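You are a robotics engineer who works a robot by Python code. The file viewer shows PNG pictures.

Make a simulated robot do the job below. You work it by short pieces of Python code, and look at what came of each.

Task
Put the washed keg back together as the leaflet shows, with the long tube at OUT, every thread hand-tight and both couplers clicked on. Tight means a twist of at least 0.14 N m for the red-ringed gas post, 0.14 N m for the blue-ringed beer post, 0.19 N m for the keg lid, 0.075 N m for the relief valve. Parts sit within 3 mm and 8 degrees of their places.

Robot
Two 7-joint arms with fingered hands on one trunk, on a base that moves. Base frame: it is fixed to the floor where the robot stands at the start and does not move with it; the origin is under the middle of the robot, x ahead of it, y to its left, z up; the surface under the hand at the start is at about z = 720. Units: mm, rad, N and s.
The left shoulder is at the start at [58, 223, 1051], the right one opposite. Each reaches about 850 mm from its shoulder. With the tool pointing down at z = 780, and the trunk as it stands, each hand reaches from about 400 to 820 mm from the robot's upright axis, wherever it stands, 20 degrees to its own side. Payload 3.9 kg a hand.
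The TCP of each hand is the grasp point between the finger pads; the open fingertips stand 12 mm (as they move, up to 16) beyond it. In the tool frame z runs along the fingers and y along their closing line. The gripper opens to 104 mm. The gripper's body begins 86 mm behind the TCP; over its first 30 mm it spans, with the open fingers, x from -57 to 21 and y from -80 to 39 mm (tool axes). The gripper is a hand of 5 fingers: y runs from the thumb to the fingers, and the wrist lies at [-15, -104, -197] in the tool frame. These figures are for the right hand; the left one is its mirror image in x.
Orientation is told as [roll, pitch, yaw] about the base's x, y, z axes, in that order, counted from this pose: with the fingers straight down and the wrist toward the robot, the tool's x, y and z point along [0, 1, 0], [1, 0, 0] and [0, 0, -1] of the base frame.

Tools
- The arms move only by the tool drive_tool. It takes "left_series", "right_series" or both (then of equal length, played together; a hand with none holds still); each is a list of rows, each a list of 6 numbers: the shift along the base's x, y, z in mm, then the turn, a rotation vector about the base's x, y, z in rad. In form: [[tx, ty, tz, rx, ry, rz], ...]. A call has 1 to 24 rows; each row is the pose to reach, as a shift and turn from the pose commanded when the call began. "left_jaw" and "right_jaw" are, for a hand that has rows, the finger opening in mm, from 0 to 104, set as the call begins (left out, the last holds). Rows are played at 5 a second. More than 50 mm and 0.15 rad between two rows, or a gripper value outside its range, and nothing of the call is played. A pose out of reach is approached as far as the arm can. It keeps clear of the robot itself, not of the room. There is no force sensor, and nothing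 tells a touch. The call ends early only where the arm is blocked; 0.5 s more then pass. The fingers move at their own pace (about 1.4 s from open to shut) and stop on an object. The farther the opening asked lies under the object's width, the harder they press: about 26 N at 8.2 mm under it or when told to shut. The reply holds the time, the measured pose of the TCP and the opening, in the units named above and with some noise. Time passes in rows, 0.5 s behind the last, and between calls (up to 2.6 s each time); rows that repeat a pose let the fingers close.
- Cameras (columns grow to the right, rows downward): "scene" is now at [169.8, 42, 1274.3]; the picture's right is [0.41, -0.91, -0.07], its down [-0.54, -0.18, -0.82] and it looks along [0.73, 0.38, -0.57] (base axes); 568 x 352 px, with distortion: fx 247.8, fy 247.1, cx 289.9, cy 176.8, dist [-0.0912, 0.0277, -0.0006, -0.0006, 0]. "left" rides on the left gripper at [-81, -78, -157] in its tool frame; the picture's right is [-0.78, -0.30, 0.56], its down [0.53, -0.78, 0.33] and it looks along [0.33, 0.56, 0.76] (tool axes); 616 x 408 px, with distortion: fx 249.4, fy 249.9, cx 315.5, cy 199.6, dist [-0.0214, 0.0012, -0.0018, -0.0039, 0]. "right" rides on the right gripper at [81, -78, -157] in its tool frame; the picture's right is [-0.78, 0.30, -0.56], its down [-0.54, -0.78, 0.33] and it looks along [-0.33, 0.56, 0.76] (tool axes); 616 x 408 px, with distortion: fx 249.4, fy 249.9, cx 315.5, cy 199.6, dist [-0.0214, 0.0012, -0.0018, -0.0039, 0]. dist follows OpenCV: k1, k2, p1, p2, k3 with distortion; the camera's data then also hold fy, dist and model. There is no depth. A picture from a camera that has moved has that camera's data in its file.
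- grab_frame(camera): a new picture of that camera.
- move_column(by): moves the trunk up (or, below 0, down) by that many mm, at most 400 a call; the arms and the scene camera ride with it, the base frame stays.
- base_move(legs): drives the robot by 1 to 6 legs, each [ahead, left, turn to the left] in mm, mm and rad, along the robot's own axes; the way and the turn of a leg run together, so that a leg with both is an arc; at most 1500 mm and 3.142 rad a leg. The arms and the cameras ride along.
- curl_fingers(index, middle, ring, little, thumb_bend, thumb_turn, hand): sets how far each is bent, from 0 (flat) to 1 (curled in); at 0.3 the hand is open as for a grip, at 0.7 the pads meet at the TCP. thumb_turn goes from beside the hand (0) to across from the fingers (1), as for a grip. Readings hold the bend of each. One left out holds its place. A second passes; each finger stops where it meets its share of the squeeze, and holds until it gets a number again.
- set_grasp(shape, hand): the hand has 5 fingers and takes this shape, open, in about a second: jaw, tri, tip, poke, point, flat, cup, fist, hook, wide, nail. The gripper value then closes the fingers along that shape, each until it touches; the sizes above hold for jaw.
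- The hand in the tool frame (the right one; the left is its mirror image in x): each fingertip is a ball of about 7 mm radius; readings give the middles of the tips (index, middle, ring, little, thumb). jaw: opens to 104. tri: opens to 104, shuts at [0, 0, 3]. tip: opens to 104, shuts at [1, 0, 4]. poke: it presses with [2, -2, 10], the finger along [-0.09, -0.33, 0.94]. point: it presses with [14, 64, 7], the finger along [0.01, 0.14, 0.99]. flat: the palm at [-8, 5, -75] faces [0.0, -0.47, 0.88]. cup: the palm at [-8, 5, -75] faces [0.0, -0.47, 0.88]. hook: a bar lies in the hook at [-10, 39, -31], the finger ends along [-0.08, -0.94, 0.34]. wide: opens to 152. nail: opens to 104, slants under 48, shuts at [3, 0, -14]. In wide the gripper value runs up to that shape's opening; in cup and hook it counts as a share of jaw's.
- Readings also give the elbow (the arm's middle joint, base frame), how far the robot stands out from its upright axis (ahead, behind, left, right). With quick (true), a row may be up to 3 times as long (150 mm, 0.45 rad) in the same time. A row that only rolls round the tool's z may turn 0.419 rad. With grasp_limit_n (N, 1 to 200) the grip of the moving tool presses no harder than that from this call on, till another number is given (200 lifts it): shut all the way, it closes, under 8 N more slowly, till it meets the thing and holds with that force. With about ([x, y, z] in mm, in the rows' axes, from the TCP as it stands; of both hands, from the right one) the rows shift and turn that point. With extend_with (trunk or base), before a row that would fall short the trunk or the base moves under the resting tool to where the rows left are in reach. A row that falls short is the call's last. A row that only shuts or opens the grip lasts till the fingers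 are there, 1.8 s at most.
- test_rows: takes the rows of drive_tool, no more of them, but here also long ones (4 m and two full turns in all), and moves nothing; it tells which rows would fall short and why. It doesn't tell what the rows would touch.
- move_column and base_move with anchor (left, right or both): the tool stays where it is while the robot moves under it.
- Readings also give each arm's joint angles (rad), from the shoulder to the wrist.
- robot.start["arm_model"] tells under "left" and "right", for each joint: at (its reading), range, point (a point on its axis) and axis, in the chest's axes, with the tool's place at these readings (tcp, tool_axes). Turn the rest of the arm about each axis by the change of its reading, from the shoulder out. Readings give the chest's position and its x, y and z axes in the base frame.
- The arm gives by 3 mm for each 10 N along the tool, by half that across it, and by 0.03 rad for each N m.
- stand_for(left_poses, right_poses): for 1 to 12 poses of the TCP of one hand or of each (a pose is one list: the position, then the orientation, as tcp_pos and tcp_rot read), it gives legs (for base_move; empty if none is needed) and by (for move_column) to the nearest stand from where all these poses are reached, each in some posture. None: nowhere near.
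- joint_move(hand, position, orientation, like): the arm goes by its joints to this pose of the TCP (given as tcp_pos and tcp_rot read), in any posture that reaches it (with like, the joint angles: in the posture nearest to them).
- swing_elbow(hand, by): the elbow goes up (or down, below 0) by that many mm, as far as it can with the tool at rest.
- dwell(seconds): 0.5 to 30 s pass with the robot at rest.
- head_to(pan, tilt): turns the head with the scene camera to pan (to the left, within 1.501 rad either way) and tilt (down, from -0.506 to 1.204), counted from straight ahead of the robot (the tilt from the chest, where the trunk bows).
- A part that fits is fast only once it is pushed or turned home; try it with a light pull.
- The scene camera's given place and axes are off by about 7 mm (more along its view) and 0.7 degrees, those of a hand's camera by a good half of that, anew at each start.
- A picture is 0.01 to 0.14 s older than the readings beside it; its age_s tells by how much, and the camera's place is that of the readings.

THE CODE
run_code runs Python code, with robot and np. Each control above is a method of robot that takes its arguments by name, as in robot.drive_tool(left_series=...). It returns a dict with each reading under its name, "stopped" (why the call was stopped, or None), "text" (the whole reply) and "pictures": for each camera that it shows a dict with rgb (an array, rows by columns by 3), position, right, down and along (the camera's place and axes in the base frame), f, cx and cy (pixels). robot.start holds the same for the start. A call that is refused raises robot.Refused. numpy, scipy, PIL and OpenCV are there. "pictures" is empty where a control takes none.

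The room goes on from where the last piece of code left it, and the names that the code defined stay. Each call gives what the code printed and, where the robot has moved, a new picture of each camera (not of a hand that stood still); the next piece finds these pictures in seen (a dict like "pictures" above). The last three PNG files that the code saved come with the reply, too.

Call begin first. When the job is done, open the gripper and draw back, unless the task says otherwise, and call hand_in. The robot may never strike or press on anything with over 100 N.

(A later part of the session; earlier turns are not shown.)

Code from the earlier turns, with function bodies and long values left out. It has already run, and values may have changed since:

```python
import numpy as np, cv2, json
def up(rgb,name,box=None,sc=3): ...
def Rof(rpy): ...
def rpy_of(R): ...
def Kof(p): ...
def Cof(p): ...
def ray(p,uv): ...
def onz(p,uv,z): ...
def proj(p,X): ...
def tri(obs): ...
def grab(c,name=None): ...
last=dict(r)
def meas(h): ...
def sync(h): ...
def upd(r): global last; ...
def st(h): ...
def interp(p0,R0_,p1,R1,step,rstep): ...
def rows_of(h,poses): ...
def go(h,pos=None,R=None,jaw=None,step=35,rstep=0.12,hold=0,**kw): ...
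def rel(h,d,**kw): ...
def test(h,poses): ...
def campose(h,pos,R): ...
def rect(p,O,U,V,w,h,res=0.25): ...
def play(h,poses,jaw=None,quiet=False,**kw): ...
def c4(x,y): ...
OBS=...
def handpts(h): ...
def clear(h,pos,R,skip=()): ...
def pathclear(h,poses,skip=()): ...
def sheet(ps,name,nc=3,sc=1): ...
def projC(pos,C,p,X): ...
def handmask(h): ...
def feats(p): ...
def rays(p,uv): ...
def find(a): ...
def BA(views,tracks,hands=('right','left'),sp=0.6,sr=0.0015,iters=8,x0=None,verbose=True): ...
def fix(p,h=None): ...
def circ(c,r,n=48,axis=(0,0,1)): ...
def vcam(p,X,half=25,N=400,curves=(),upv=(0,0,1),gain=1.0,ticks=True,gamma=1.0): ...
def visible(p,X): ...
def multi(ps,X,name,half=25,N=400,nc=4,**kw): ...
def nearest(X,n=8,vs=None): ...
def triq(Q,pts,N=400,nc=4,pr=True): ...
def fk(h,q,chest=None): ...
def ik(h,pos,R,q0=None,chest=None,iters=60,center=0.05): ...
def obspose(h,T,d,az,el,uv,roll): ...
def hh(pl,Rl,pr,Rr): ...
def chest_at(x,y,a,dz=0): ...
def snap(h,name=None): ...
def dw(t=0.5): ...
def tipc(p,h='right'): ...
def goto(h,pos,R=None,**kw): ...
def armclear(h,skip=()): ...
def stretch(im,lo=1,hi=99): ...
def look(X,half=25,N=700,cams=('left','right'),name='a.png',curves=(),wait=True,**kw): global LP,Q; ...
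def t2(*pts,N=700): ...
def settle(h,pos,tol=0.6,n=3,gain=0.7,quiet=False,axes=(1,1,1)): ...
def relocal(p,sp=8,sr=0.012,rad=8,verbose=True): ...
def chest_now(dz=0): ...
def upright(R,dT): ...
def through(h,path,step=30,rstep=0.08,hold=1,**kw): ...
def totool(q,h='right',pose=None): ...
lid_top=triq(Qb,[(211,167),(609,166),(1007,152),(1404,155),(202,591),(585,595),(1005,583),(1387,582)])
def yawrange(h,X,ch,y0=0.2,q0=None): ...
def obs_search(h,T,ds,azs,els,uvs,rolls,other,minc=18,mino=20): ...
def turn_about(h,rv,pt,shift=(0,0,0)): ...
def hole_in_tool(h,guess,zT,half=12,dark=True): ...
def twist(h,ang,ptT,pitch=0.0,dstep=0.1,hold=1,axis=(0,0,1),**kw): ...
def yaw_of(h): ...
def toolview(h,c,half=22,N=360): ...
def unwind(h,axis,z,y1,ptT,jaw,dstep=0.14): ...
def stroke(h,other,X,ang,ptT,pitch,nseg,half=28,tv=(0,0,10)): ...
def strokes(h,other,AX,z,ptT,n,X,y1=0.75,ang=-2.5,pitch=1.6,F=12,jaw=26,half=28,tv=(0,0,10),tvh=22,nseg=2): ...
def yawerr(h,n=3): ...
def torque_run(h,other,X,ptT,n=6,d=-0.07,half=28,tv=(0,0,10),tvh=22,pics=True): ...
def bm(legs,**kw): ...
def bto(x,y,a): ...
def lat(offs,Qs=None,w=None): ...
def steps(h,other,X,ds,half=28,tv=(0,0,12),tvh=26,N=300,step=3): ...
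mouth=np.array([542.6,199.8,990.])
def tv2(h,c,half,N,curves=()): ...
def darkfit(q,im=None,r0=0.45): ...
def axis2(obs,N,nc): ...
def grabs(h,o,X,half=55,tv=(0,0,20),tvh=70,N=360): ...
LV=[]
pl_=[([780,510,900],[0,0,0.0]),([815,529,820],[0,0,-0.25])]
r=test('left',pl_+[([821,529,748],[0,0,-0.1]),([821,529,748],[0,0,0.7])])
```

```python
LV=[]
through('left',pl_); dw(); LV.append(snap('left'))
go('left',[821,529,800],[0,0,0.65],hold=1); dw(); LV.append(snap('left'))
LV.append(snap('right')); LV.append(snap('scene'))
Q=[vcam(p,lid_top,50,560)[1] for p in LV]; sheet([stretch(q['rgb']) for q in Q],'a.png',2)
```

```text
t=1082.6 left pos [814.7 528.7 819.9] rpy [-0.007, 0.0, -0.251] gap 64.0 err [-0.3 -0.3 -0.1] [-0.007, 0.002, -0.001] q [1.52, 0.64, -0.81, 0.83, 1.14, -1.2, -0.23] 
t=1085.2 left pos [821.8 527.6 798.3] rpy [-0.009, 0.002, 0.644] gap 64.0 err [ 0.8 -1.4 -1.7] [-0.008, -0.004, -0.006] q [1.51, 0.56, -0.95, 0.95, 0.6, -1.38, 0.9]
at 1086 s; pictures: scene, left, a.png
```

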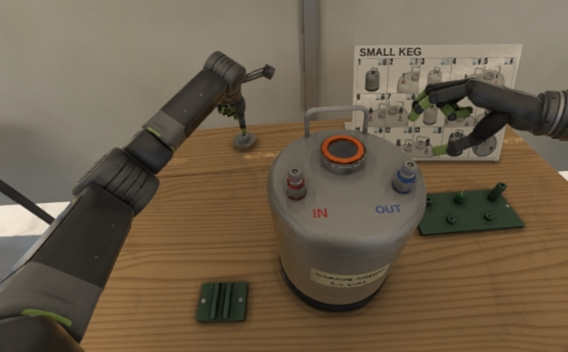

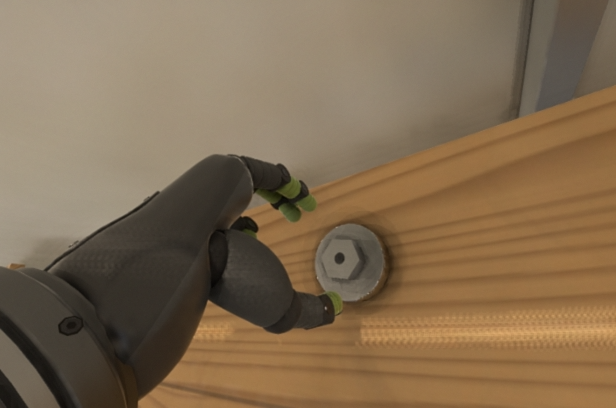

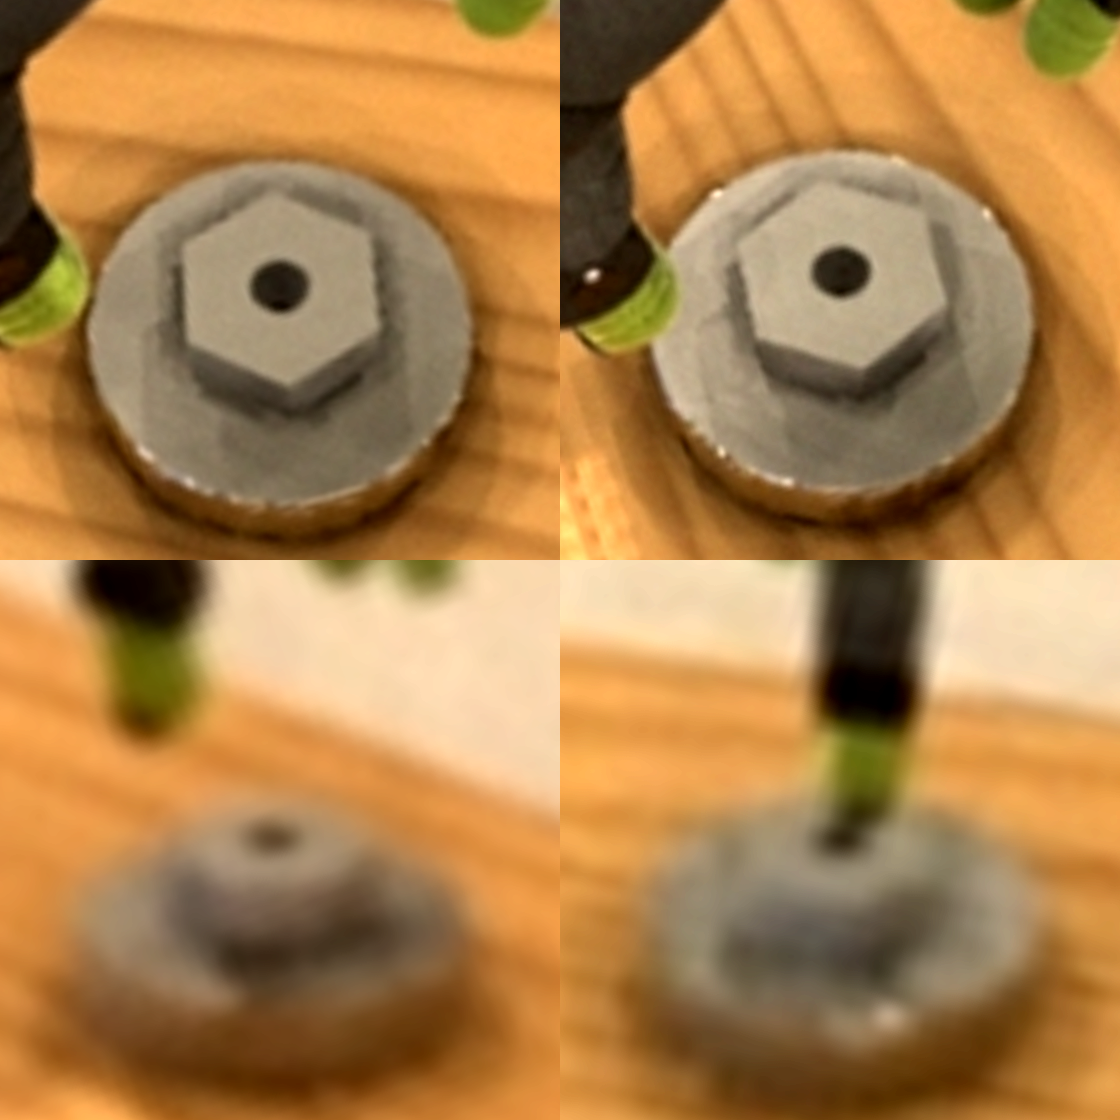

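```python
lt=triq(Q,[(279,286),(841,271),(267,838),(843,838)],N=560,nc=2)
dc=triq(Q,[(280,328),(842,317),(268,925),(843,922)],N=560,nc=2)
for k,vs in [(0,[(275,190),(370,235),(381,328),(289,386),(187,342),(183,243)]),(1,[(825-560,178),(921-560,206),(946-560,302),(863-560,369),(757-560,335),(737-560,235)])]:
    W=np.array([onz(Q[k],v,lt[2]) for v in vs]); c=W.mean(0); print(c,np.linalg.norm(W-c,axis=1),np.degrees(np.arctan2(W[:,1]-c[1],W[:,0]-c[0]))%60)
cv_=[circ(np.r_[lt[:2],736],36),circ(np.r_[lt[:2],720],36),circ(lt,5)]
sheet([stretch(vcam(p,lid_top,50,560,curves=cv_)[0]) for p in LV],'a.png',2)
```

```text
[820.57 529.16 752.7 ] [0.84 1.69 1.5  1.02]
[820.77 529.25 734.8 ] [0.66 1.66 1.47 1.2 ]
[820.24 528.21 752.7 ] [19.97 19.17 19.4  19.51 19.73 19.67] [35.65 35.29 36.91 36.67 36.89 36.36]
[821.94 530.94 752.7 ] [19.62 19.71 19.59 20.06 19.75 20.2 ] [34.31 37.56 35.28 35.9  37.35 34.98]
at 1086 s; pictures: a.png
```

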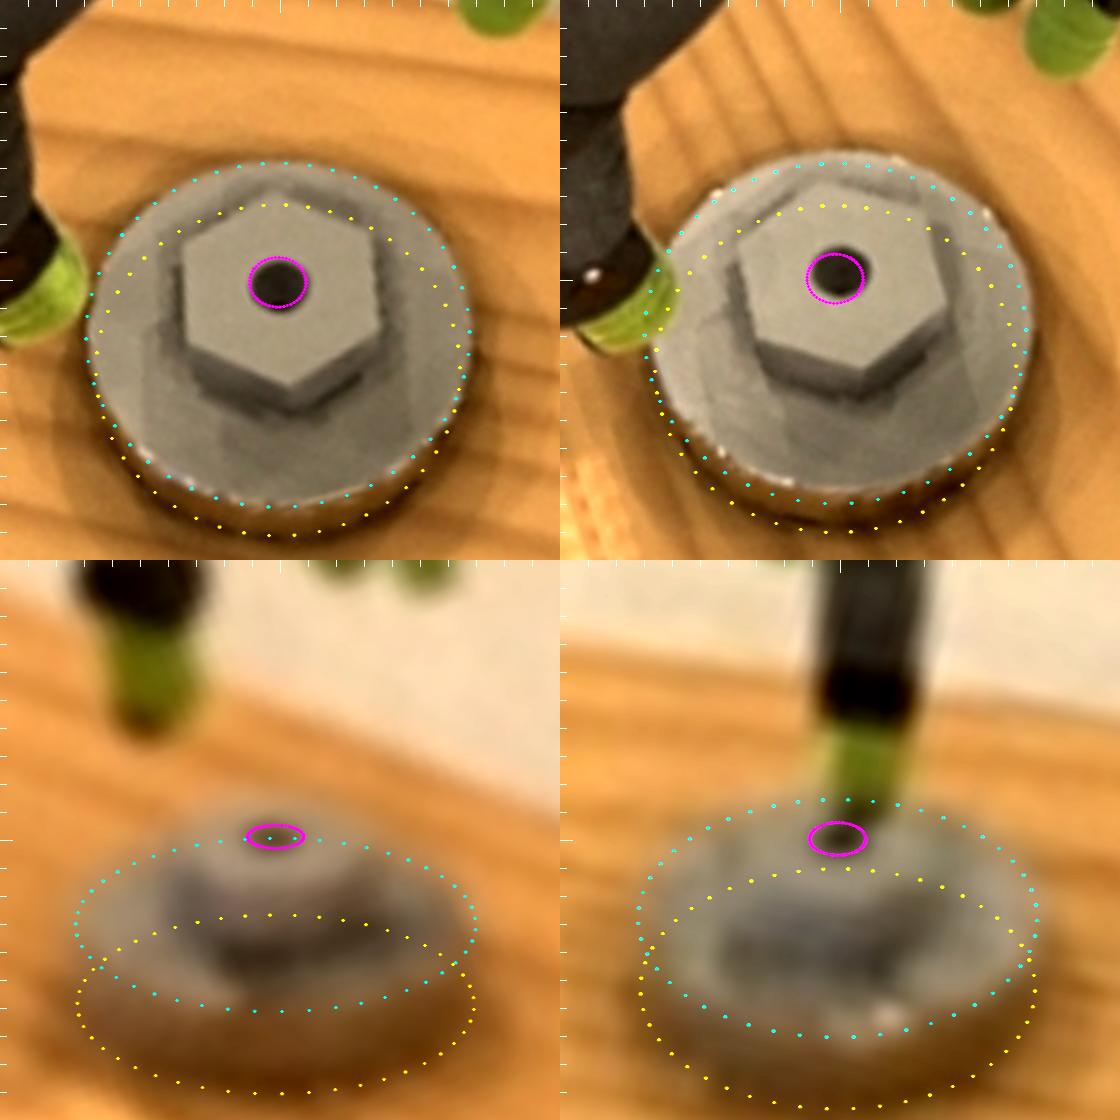

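```python
lid=np.array([821.0,529.5,752.5]); Rl=Rof([0,0,0.105])
go('left',np.r_[lid[:2],775],Rl,jaw=50,step=15,hold=2); settle('left',np.r_[lid[:2],775]); dw()
X,im=hole_in_tool('left',[0,0],meas('left')[0][2]-752.5,half=18); print(X)
tp,Rm=meas('left'); lw=tp+Rm@X; tg=lw[:2]-(Rl@[0,-0.8,0])[:2]
goto('left',np.r_[tg,751],Rl,step=8,hold=1); settle('left',np.r_[tg,751]); dw()
X,im2=hole_in_tool('left',[0,-1],meas('left')[0][2]-752.5,half=18); print(X)
sheet([tv2('left',(0,0,5),45,600)[0],stretch(vcam(snap('right'),lid,45,600)[0]),stretch(vcam(snap('scene'),lid,45,600)[0])],'a.png',3); print(last['left_fingertips'])
```

```text
t=1087.2 left pos [821.2 530.4 774.6] rpy [-0.001, 0.002, 0.104] gap 50.3 err [ 0.2  0.9 -0.4] [-0.001, 0.002, -0.001] q [1.46, 0.65, -0.92, 0.94, 0.92, -1.13, 0.28] 
settled left [820.6 528.9 774.7] res [-0.4 -0.6 -0.3] [-0.001, 0.002, 0.106]
[ 0.33 -0.1  22.2 ]
t=1090.4 left pos [822.  529.2 751.9] rpy [-0.001, 0.002, 0.106] gap 50.3 err [ 0.31  0.3  -0.38] [-0.002, 0.004, 0.002] q [1.42, 0.64, -0.92, 0.92, 0.91, -1.08, 0.28] 
settled left [821.2 528.8 750.5] res [-0.02 -0.38 -0.5 ] [-0.001, 0.002, 0.106]
[ 0.17 -0.12 -2.  ]
[[-7.9, 31.9, 3.8], [8.8, 32.5, 4.0], [25.1, -7.2, -54.9], [35.3, -8.4, -61.5], [0.5, -32.8, 2.9]]
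at 1092 s; pictures: scene, left, a.png
```

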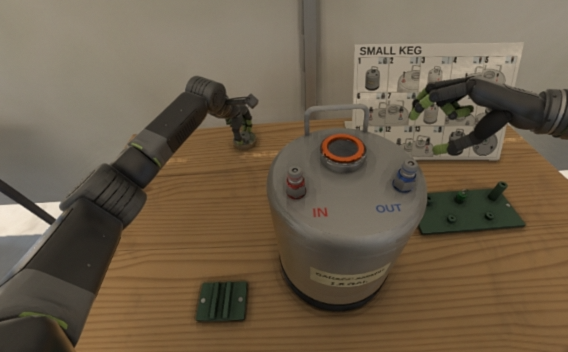

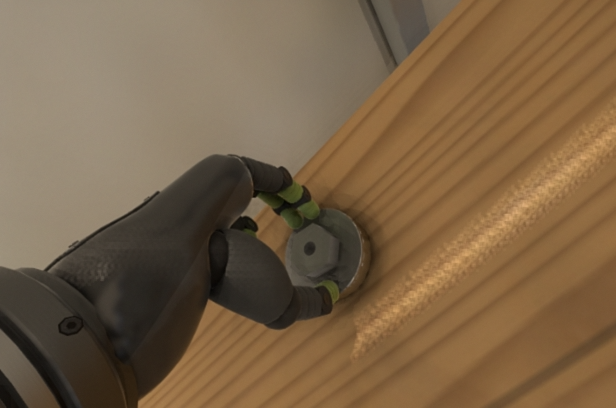

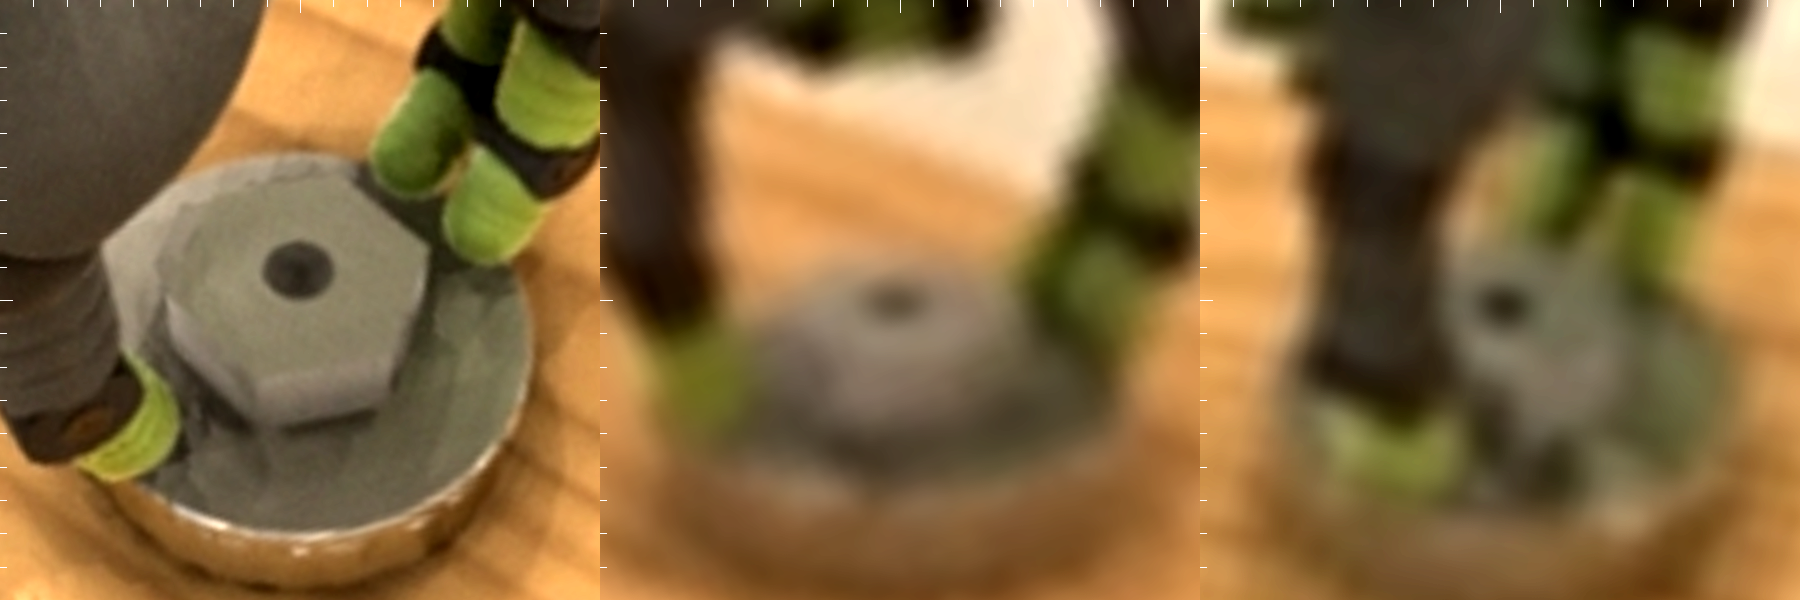

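```python
go('left',jaw=0,hold=8,grasp_limit_n=14); dw(); print(last['left_fingertips'])
cvl=[circ([0,-0.5,-2],5),circ([0,-0.5,14.5],36),circ([0,-0.5,30.5],36)]
a0=tv2('left',(0,0,10),48,600,cvl)[0]
rel('left',[0,0,12],step=4,hold=1); dw(); print(last['left_fingertips'])
a1=tv2('left',(0,0,10),48,600,cvl)[0]
sheet([a0,a1,stretch(vcam(snap('right'),lid,48,600)[0])],'a.png',3)
```

```text
t=1095.3 left pos [821.3 528.8 750.6] rpy [-0.001, 0.002, 0.106] gap 27.3 err [ 1.05  0.44 -0.84] [-0.002, 0.004, 0.002] q [1.42, 0.65, -0.92, 0.93, 0.9, -1.08, 0.29] 
[[-9.1, 21.6, 4.0], [7.3, 19.9, 4.0], [24.3, -3.9, -65.7], [36.5, -6.4, -69.8], [0.4, -23.0, 2.5]]
t=1097.0 left pos [821.2 528.4 762. ] rpy [-0.001, 0.002, 0.106] gap 27.3 err [ 0.95  0.04 -1.44] [-0.002, 0.004, 0.002] q [1.43, 0.65, -0.91, 0.94, 0.9, -1.11, 0.29] 
[[-9.1, 21.6, 4.0], [7.3, 19.9, 4.0], [24.3, -3.9, -65.7], [36.5, -6.4, -69.8], [0.4, -23.0, 2.5]]
at 1097 s; pictures: scene, left, a.png
```

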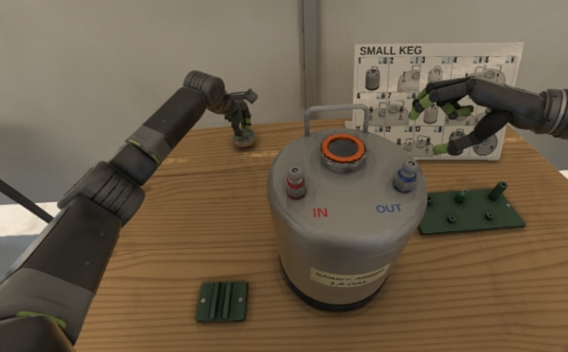

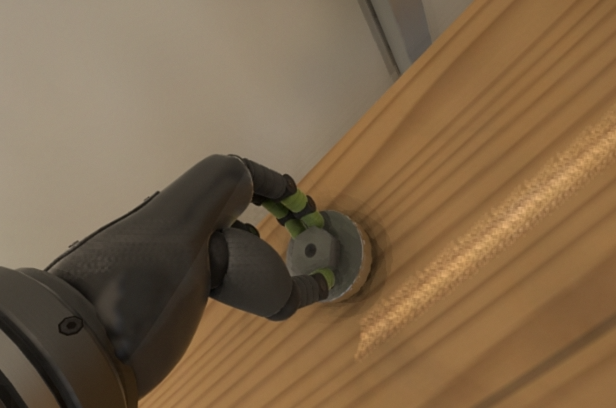

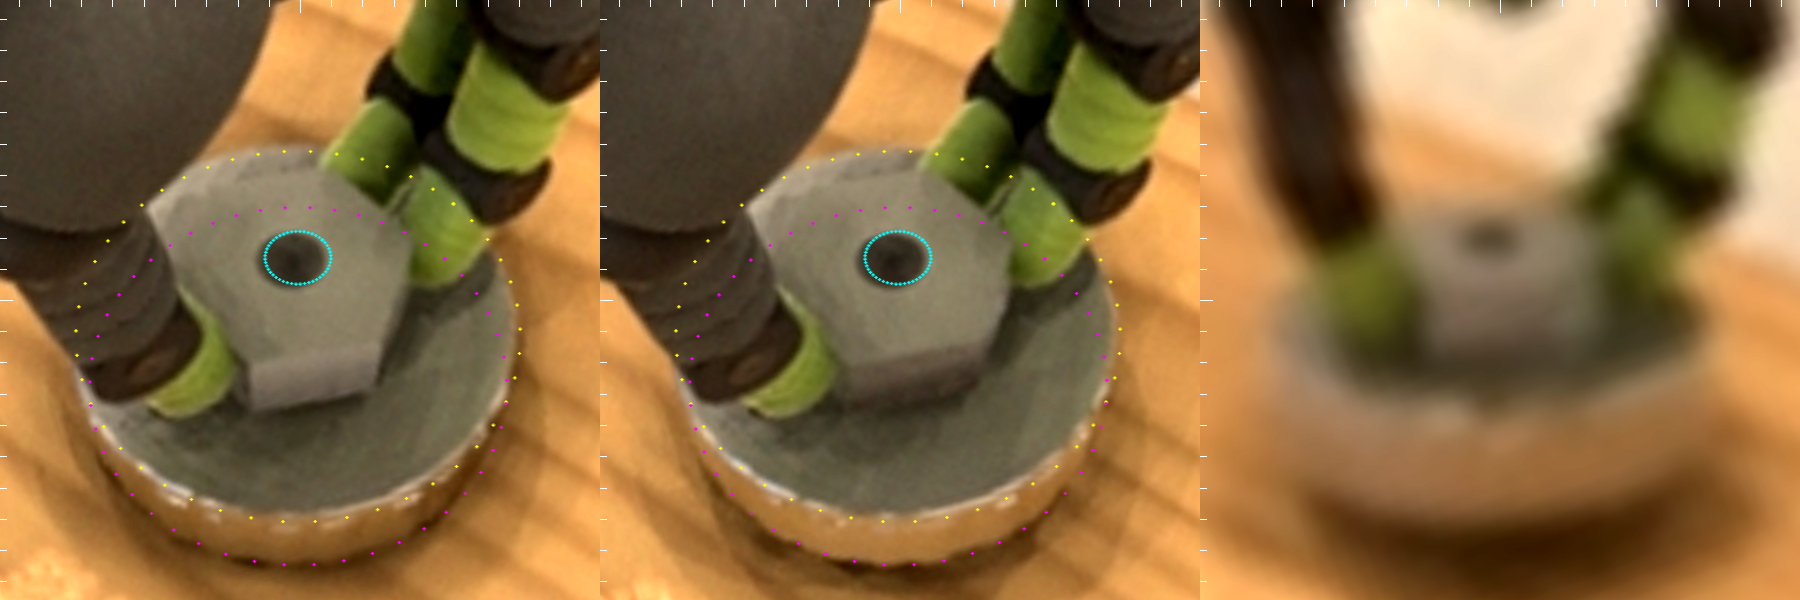

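```python
OBS.pop('lid')
through('left',[([810,525,830],Rl),([700,470,970],Rl)],step=25)
r=upd(robot.move_column(by=75,anchor='both')); print(r['stopped'],last['chest position']); st('left'); st('right')
Rl2=Rof([0,0,-0.3])
pl_=[([570,370,1075],[0,0,-0.1]),(np.r_[mouth[:2],1075],Rl2),(np.r_[mouth[:2],1040],Rl2)]
r=test('left',pl_+[(np.r_[mouth[:2],1010],[0,0,0.7]),(np.r_[mouth[:2],1010],[0,0,-0.6]),(np.r_[mouth[:2],1010],[0,0,-1.85])])
through('left',pl_,step=25)
look(mouth+[0,0,18],55,620,cams=('left','right','scene')); print(last['left_fingertips'])
```

```text
t=1100.3 left pos [700.1 468.2 970.3] rpy [-0.001, 0.002, 0.106] gap 27.5 err [ 0.1 -1.8  0.3] [-0.001, 0.002, 0.001] q [1.66, 0.83, -0.82, 1.57, 1.01, -1.71, 0.6] 
None [87.7, 154.2, 1097.5]
t=1102.2 left pos [700.7 468.3 970.1] rpy [-0.001, 0.002, 0.106] gap 27.6 err [ 0.7 -1.7  0.1] [-0.001, 0.002, 0.001] q [1.42, 0.83, -0.92, 1.52, 0.96, -1.49, 0.62] 
t=1102.2 right pos [645.3  76.3 964.4] rpy [0.365, -0.695, 1.093] gap 53.5 err [ 0.2 -0.7 -3. ] [-0.001, 0.002, 0.001] q [1.24, 0.72, -1.01, 1.38, 2.38, -0.92, -0.92] 
every row is in reach
left fingertips at the last pose, as now bent (base frame): [[529.0, 182.0, 1007.0], [546.0, 177.0, 1007.0], [569.0, 196.0, 1077.0], [581.0, 194.0, 1080.0], [550.0, 221.0, 1008.0]]
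t=1106.7 left pos [ 543.3  198.3 1040.9] rpy [-0.005, 0.002, -0.299] gap 27.5 err [ 0.7 -1.5  0.9] [-0.004, 0.003, 0.001] q [1.74, 0.51, -1.14, 2.0, 1.21, -1.7, 1.08] 
[[-8.7, 20.3, 4.4], [8.2, 18.6, 3.9], [24.3, -3.9, -65.7], [36.5, -6.4, -69.8], [-1.2, -22.5, 3.5]]
at 1107 s; pictures: scene, left, a.png
```

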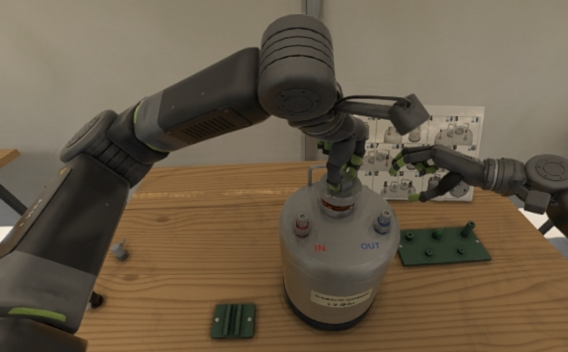

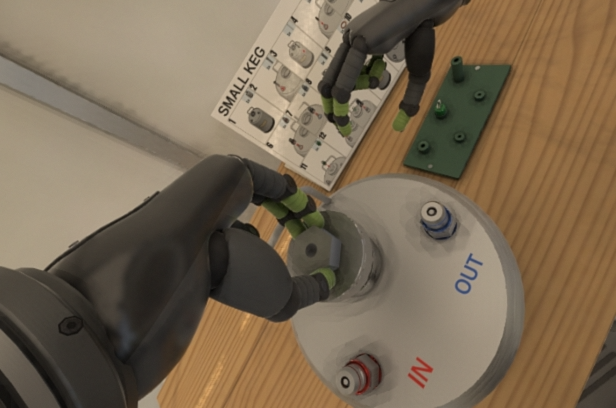

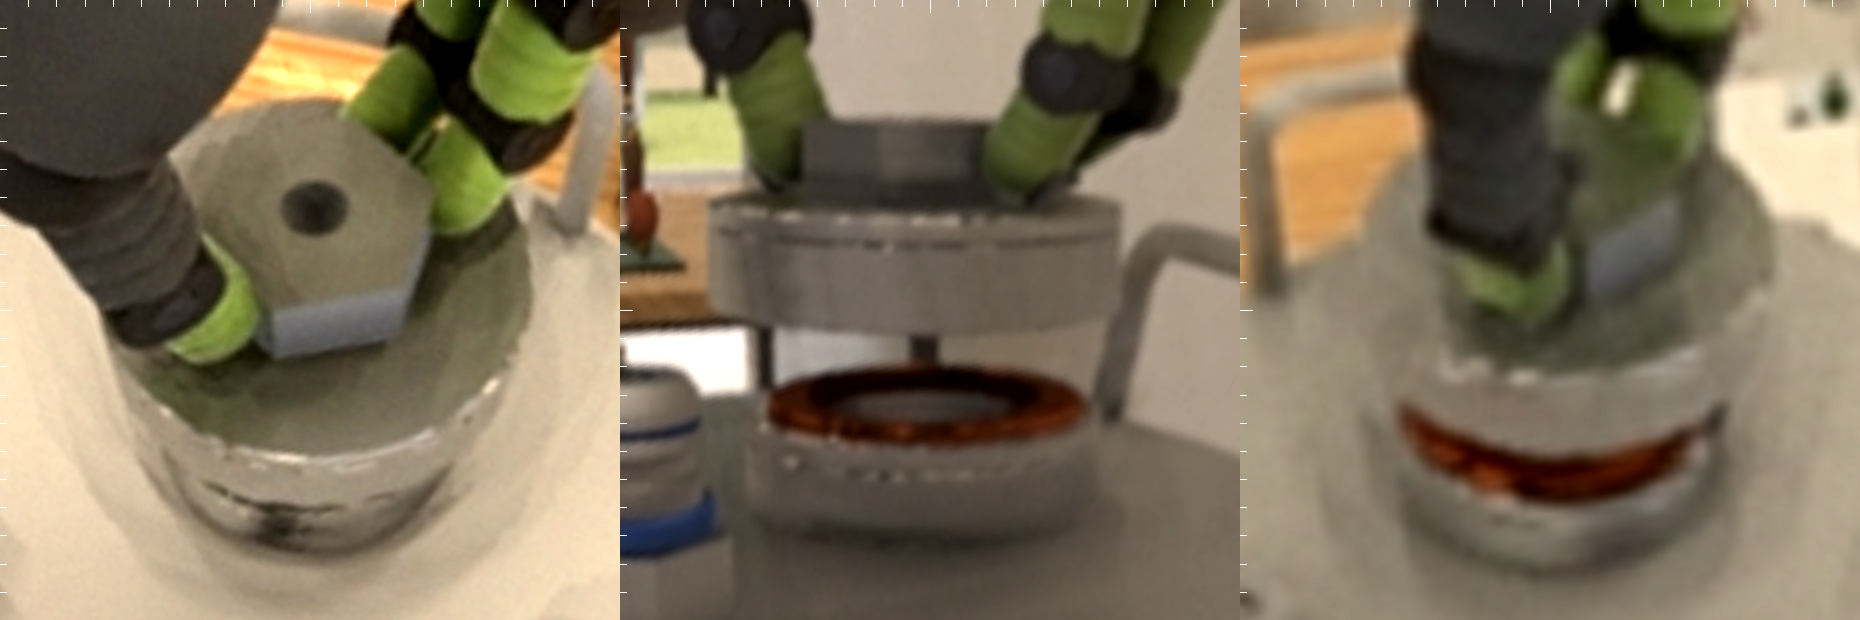

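```python
d=lat([0.2,-1.5,1.4],w=[0.5,1,1])
rel('left',np.r_[-d,-13],step=4,hold=2)
look(mouth+[0,0,6],48,620,cams=('left','right','scene'))
```

```text
A [[0.53, -0.85], [1.0, 0.02], [0.07, -1.0]] x [-1.49 -1.46] res [ 0.24 -0.03 -0.05]
t=1108.6 left pos [ 545.3  200.  1027.8] rpy [-0.005, 0.004, -0.299] gap 26.9 err [ 1.21 -1.26  0.8 ] [-0.004, 0.005, 0.001] q [1.71, 0.52, -1.15, 2.0, 1.18, -1.68, 1.08]
at 1109 s; pictures: scene, left, a.png
```

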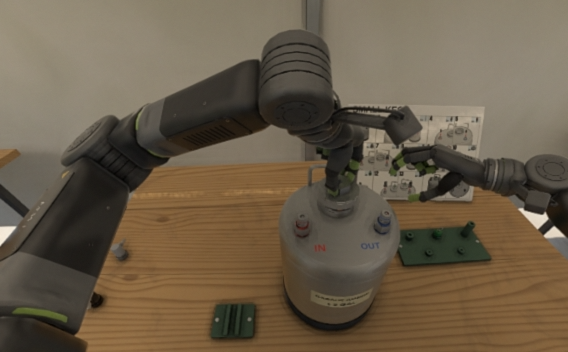

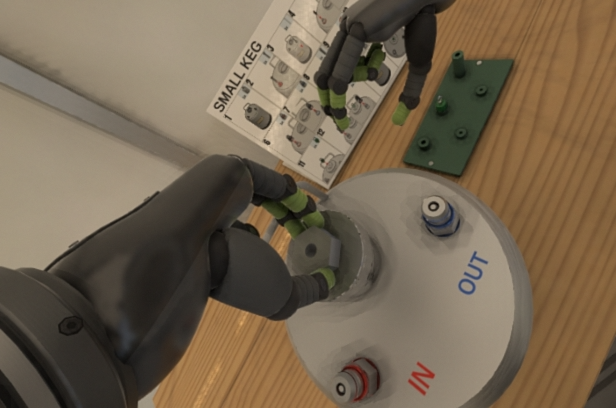

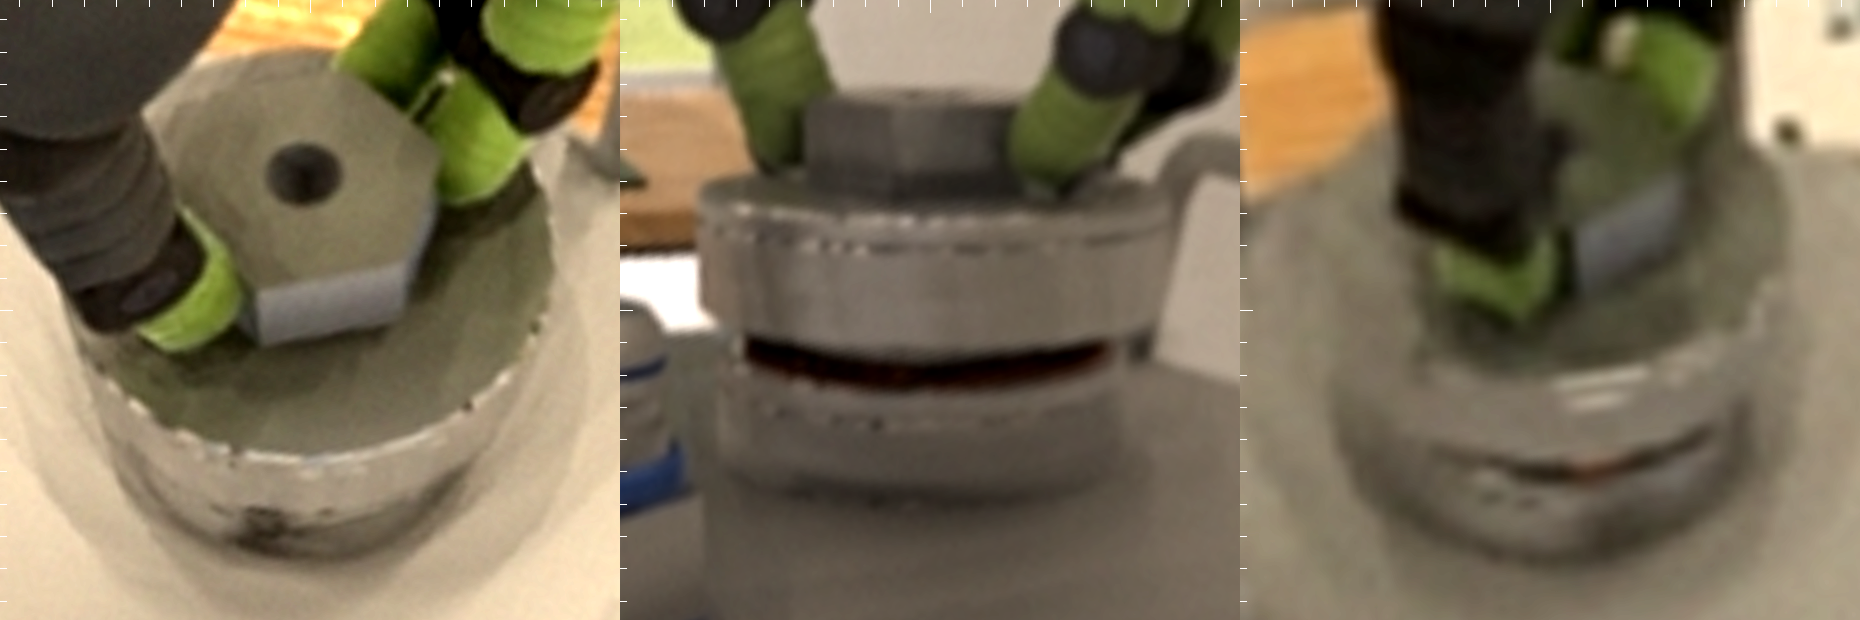

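```python
steps('left','right',mouth+[0,0,4],[[-1.0,-0.5,-3],[0,0,-3]],half=46,tv=(0,0,14),tvh=50,N=560)
```

```text
t=1109.9 left pos [ 544.   200.1 1026. ] rpy [-0.005, 0.002, -0.299] gap 26.9 err [ 0.91 -0.66  2.  ] [-0.004, 0.003, 0.001] q [1.71, 0.53, -1.15, 2.01, 1.18, -1.68, 1.09] 
t=1111.0 left pos [ 543.8  200.  1021.6] rpy [-0.005, 0.002, -0.299] gap 26.9 err [ 0.71 -0.76  0.6 ] [-0.004, 0.003, 0.001] q [1.7, 0.53, -1.15, 2.02, 1.17, -1.68, 1.09] 
[[-8.7, 20.3, 4.4], [9.7, 20.2, 4.7], [24.3, -3.9, -65.7], [36.5, -6.4, -69.8], [-1.2, -22.5, 3.5]]
at 1111 s; pictures: scene, left, b.png
```

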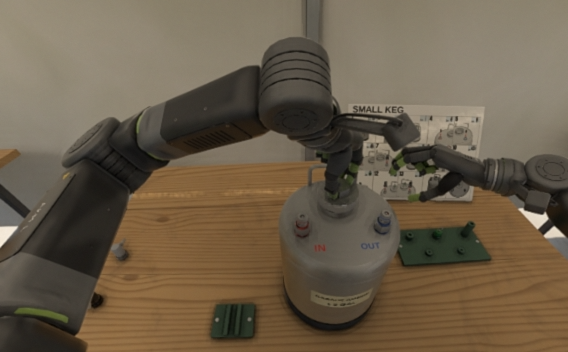

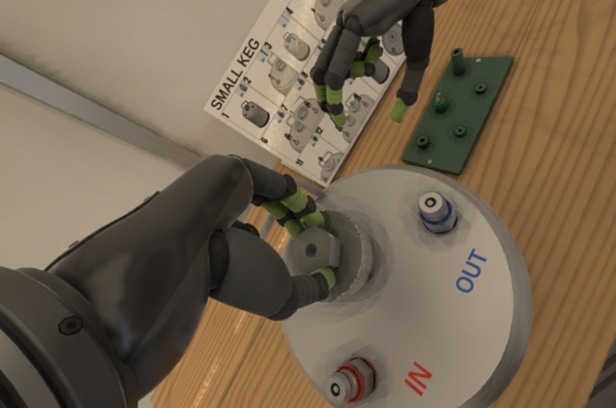

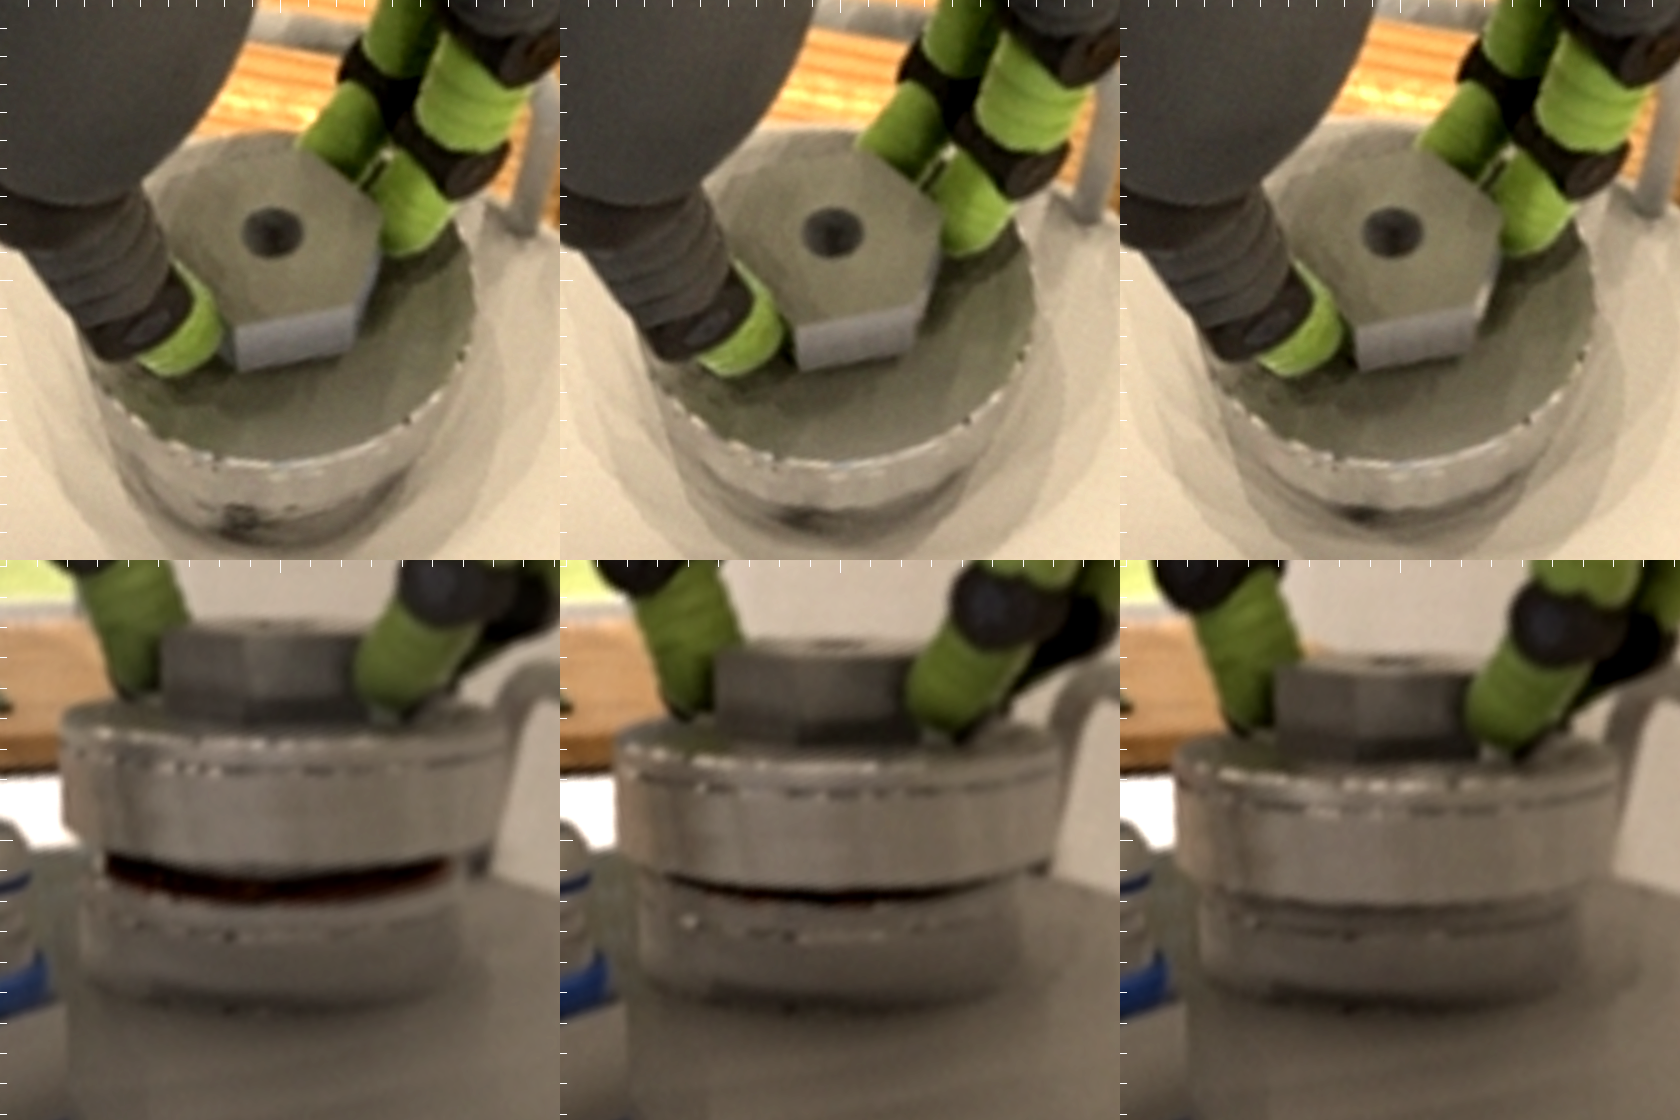

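```python
steps('left','right',mouth+[0,0,4],[[-0.8,0,-2.5],[0,0,-2.5],[0,0,-2]],half=46,tv=(0,0,14),tvh=50,N=480)
```

```text
t=1112.0 left pos [ 542.7  200.4 1019.7] rpy [-0.005, 0.002, -0.299] gap 26.8 err [ 0.41 -0.36  1.2 ] [-0.004, 0.003, 0.001] q [1.7, 0.53, -1.16, 2.02, 1.17, -1.67, 1.09] 
t=1113.0 left pos [ 542.9  198.2 1017.7] rpy [-0.005, 0.002, -0.299] gap 26.7 err [ 0.61 -2.56  1.7 ] [-0.004, 0.003, 0.001] q [1.69, 0.53, -1.16, 2.03, 1.16, -1.67, 1.09] 
t=1114.0 left pos [ 542.9  198.1 1017.4] rpy [-0.005, 0.0, -0.299] gap 26.7 err [ 0.61 -2.66  3.4 ] [-0.005, 0.001, 0.001] q [1.69, 0.53, -1.16, 2.03, 1.16, -1.67, 1.09] 
[[-9.0, 20.6, 4.0], [8.8, 20.7, 4.4], [24.3, -3.9, -65.7], [36.5, -6.4, -69.8], [-1.2, -22.5, 3.5]]
at 1115 s; pictures: scene, left, b.png
```

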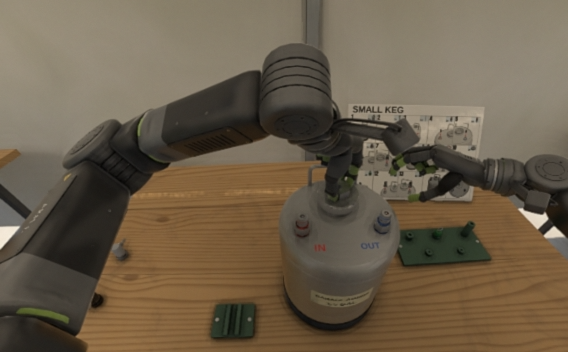

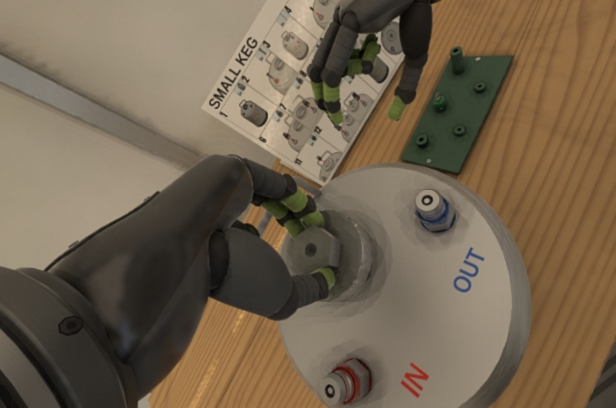

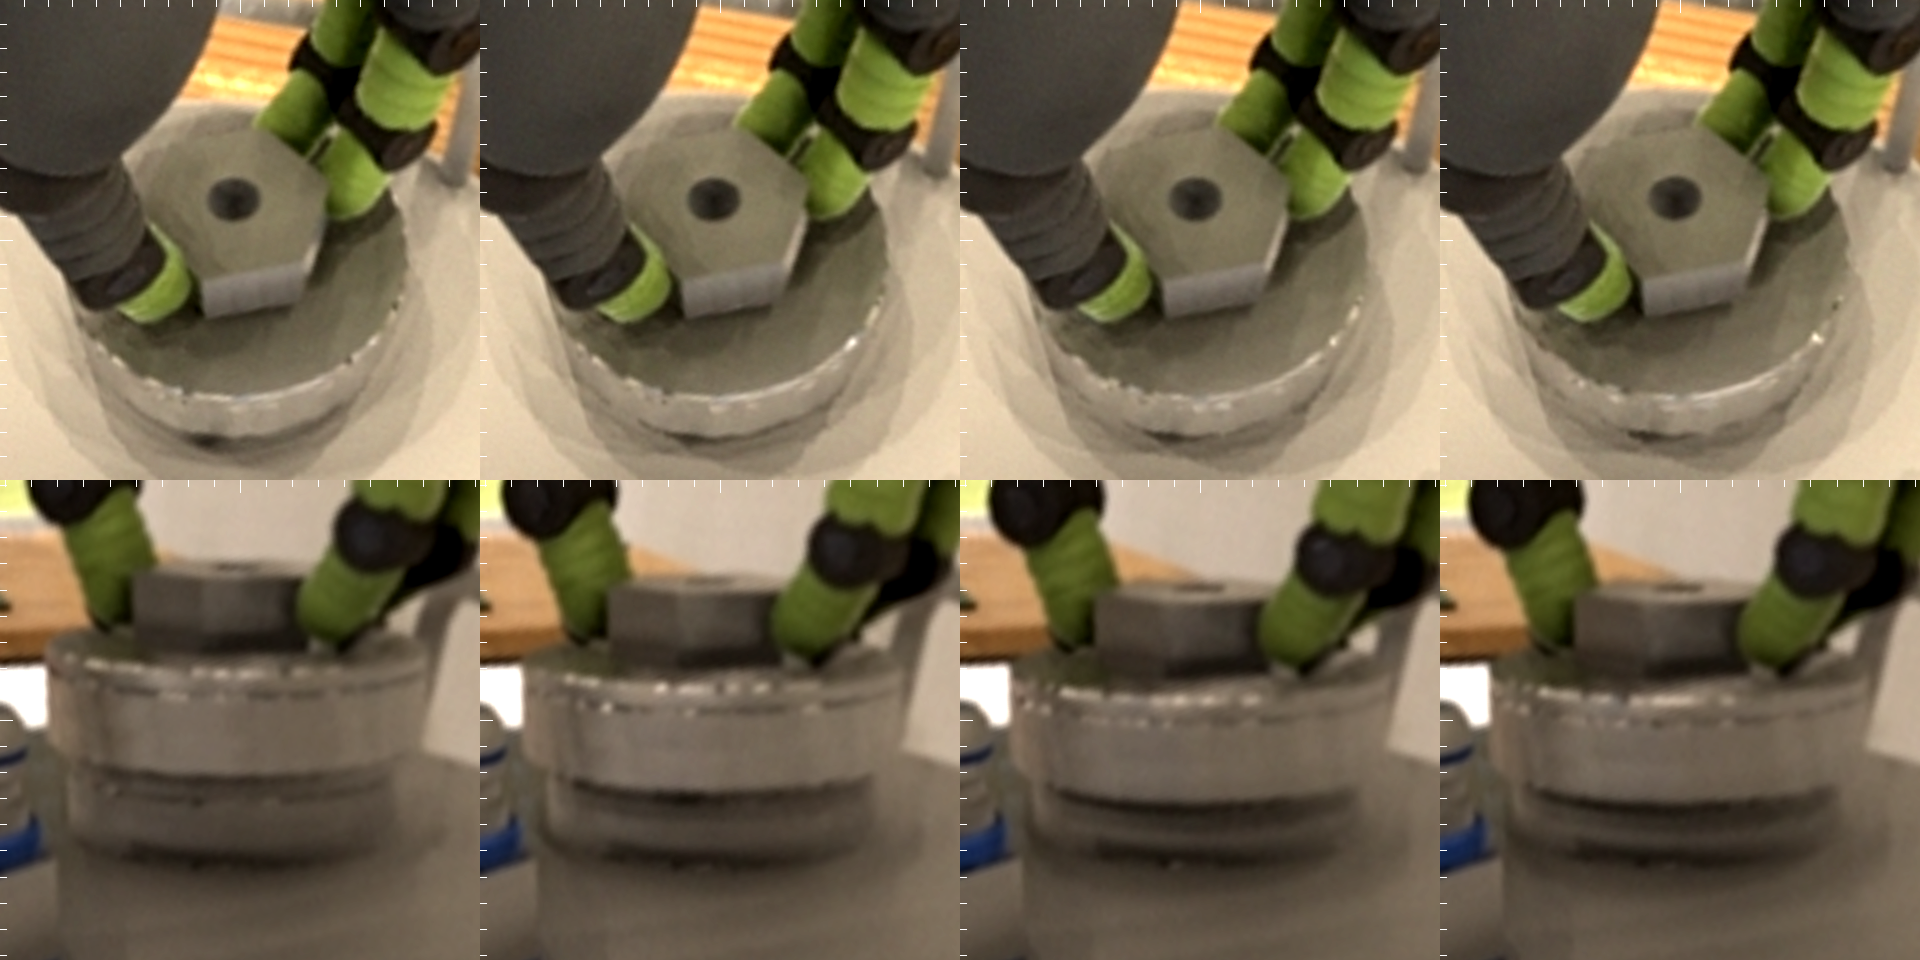

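```python
rel('left',[0,-1.0,1.2],quiet=True)
lidT=np.array([0.2,-0.6,0]); XM=mouth+[0,0,4]
def stroke2(h,other,X,ang,ptT,pitch,nseg,half=46,tv=(0,0,14),tvh=50,N=380):
    a=[stretch(toolview(h,tv,tvh,N)[0])];b=[stretch(vcam(snap(other),X,half,N)[0])]
    for i in range(nseg):
        ok=twist(h,ang/nseg,ptT,pitch=pitch); dw()
        a.append(stretch(toolview(h,tv,tvh,N)[0]));b.append(stretch(vcam(snap(other),X,half,N)[0]))
        if not ok: break
    sheet(a+b,'b.png',len(a)); print(last[h+'_fingertips'])
stroke2('left','right',XM,-1.55,lidT,2.5,3,N=460)
```

```text
t=1116.7 left pos [ 543.5  199.8 1017.5] rpy [-0.006, 0.002, -0.817] gap 26.9 err [1.46 0.24 2.51] [-0.003, 0.006, -0.0] q [1.61, 0.6, -1.07, 1.95, 1.37, -1.45, 0.49] 
t=1118.8 left pos [ 543.   199.7 1017.3] rpy [-0.003, -0.003, -1.335] gap 26.9 err [1.27 0.2  2.51] [-0.004, 0.002, -0.002] q [1.55, 0.57, -1.0, 1.77, 1.66, -1.44, -0.15] 
t=1120.8 left pos [ 541.4  200.1 1017.1] rpy [-0.005, -0.004, -1.849] gap 26.9 err [-0.02  0.49  2.52] [-0.002, 0.006, 0.001] q [1.54, 0.45, -0.96, 1.53, 1.88, -1.64, -0.71] 
[[-9.0, 20.6, 4.0], [8.8, 20.7, 4.4], [24.3, -3.9, -65.7], [36.5, -6.4, -69.8], [0.3, -22.5, 3.4]]
at 1121 s; pictures: scene, left, b.png
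```

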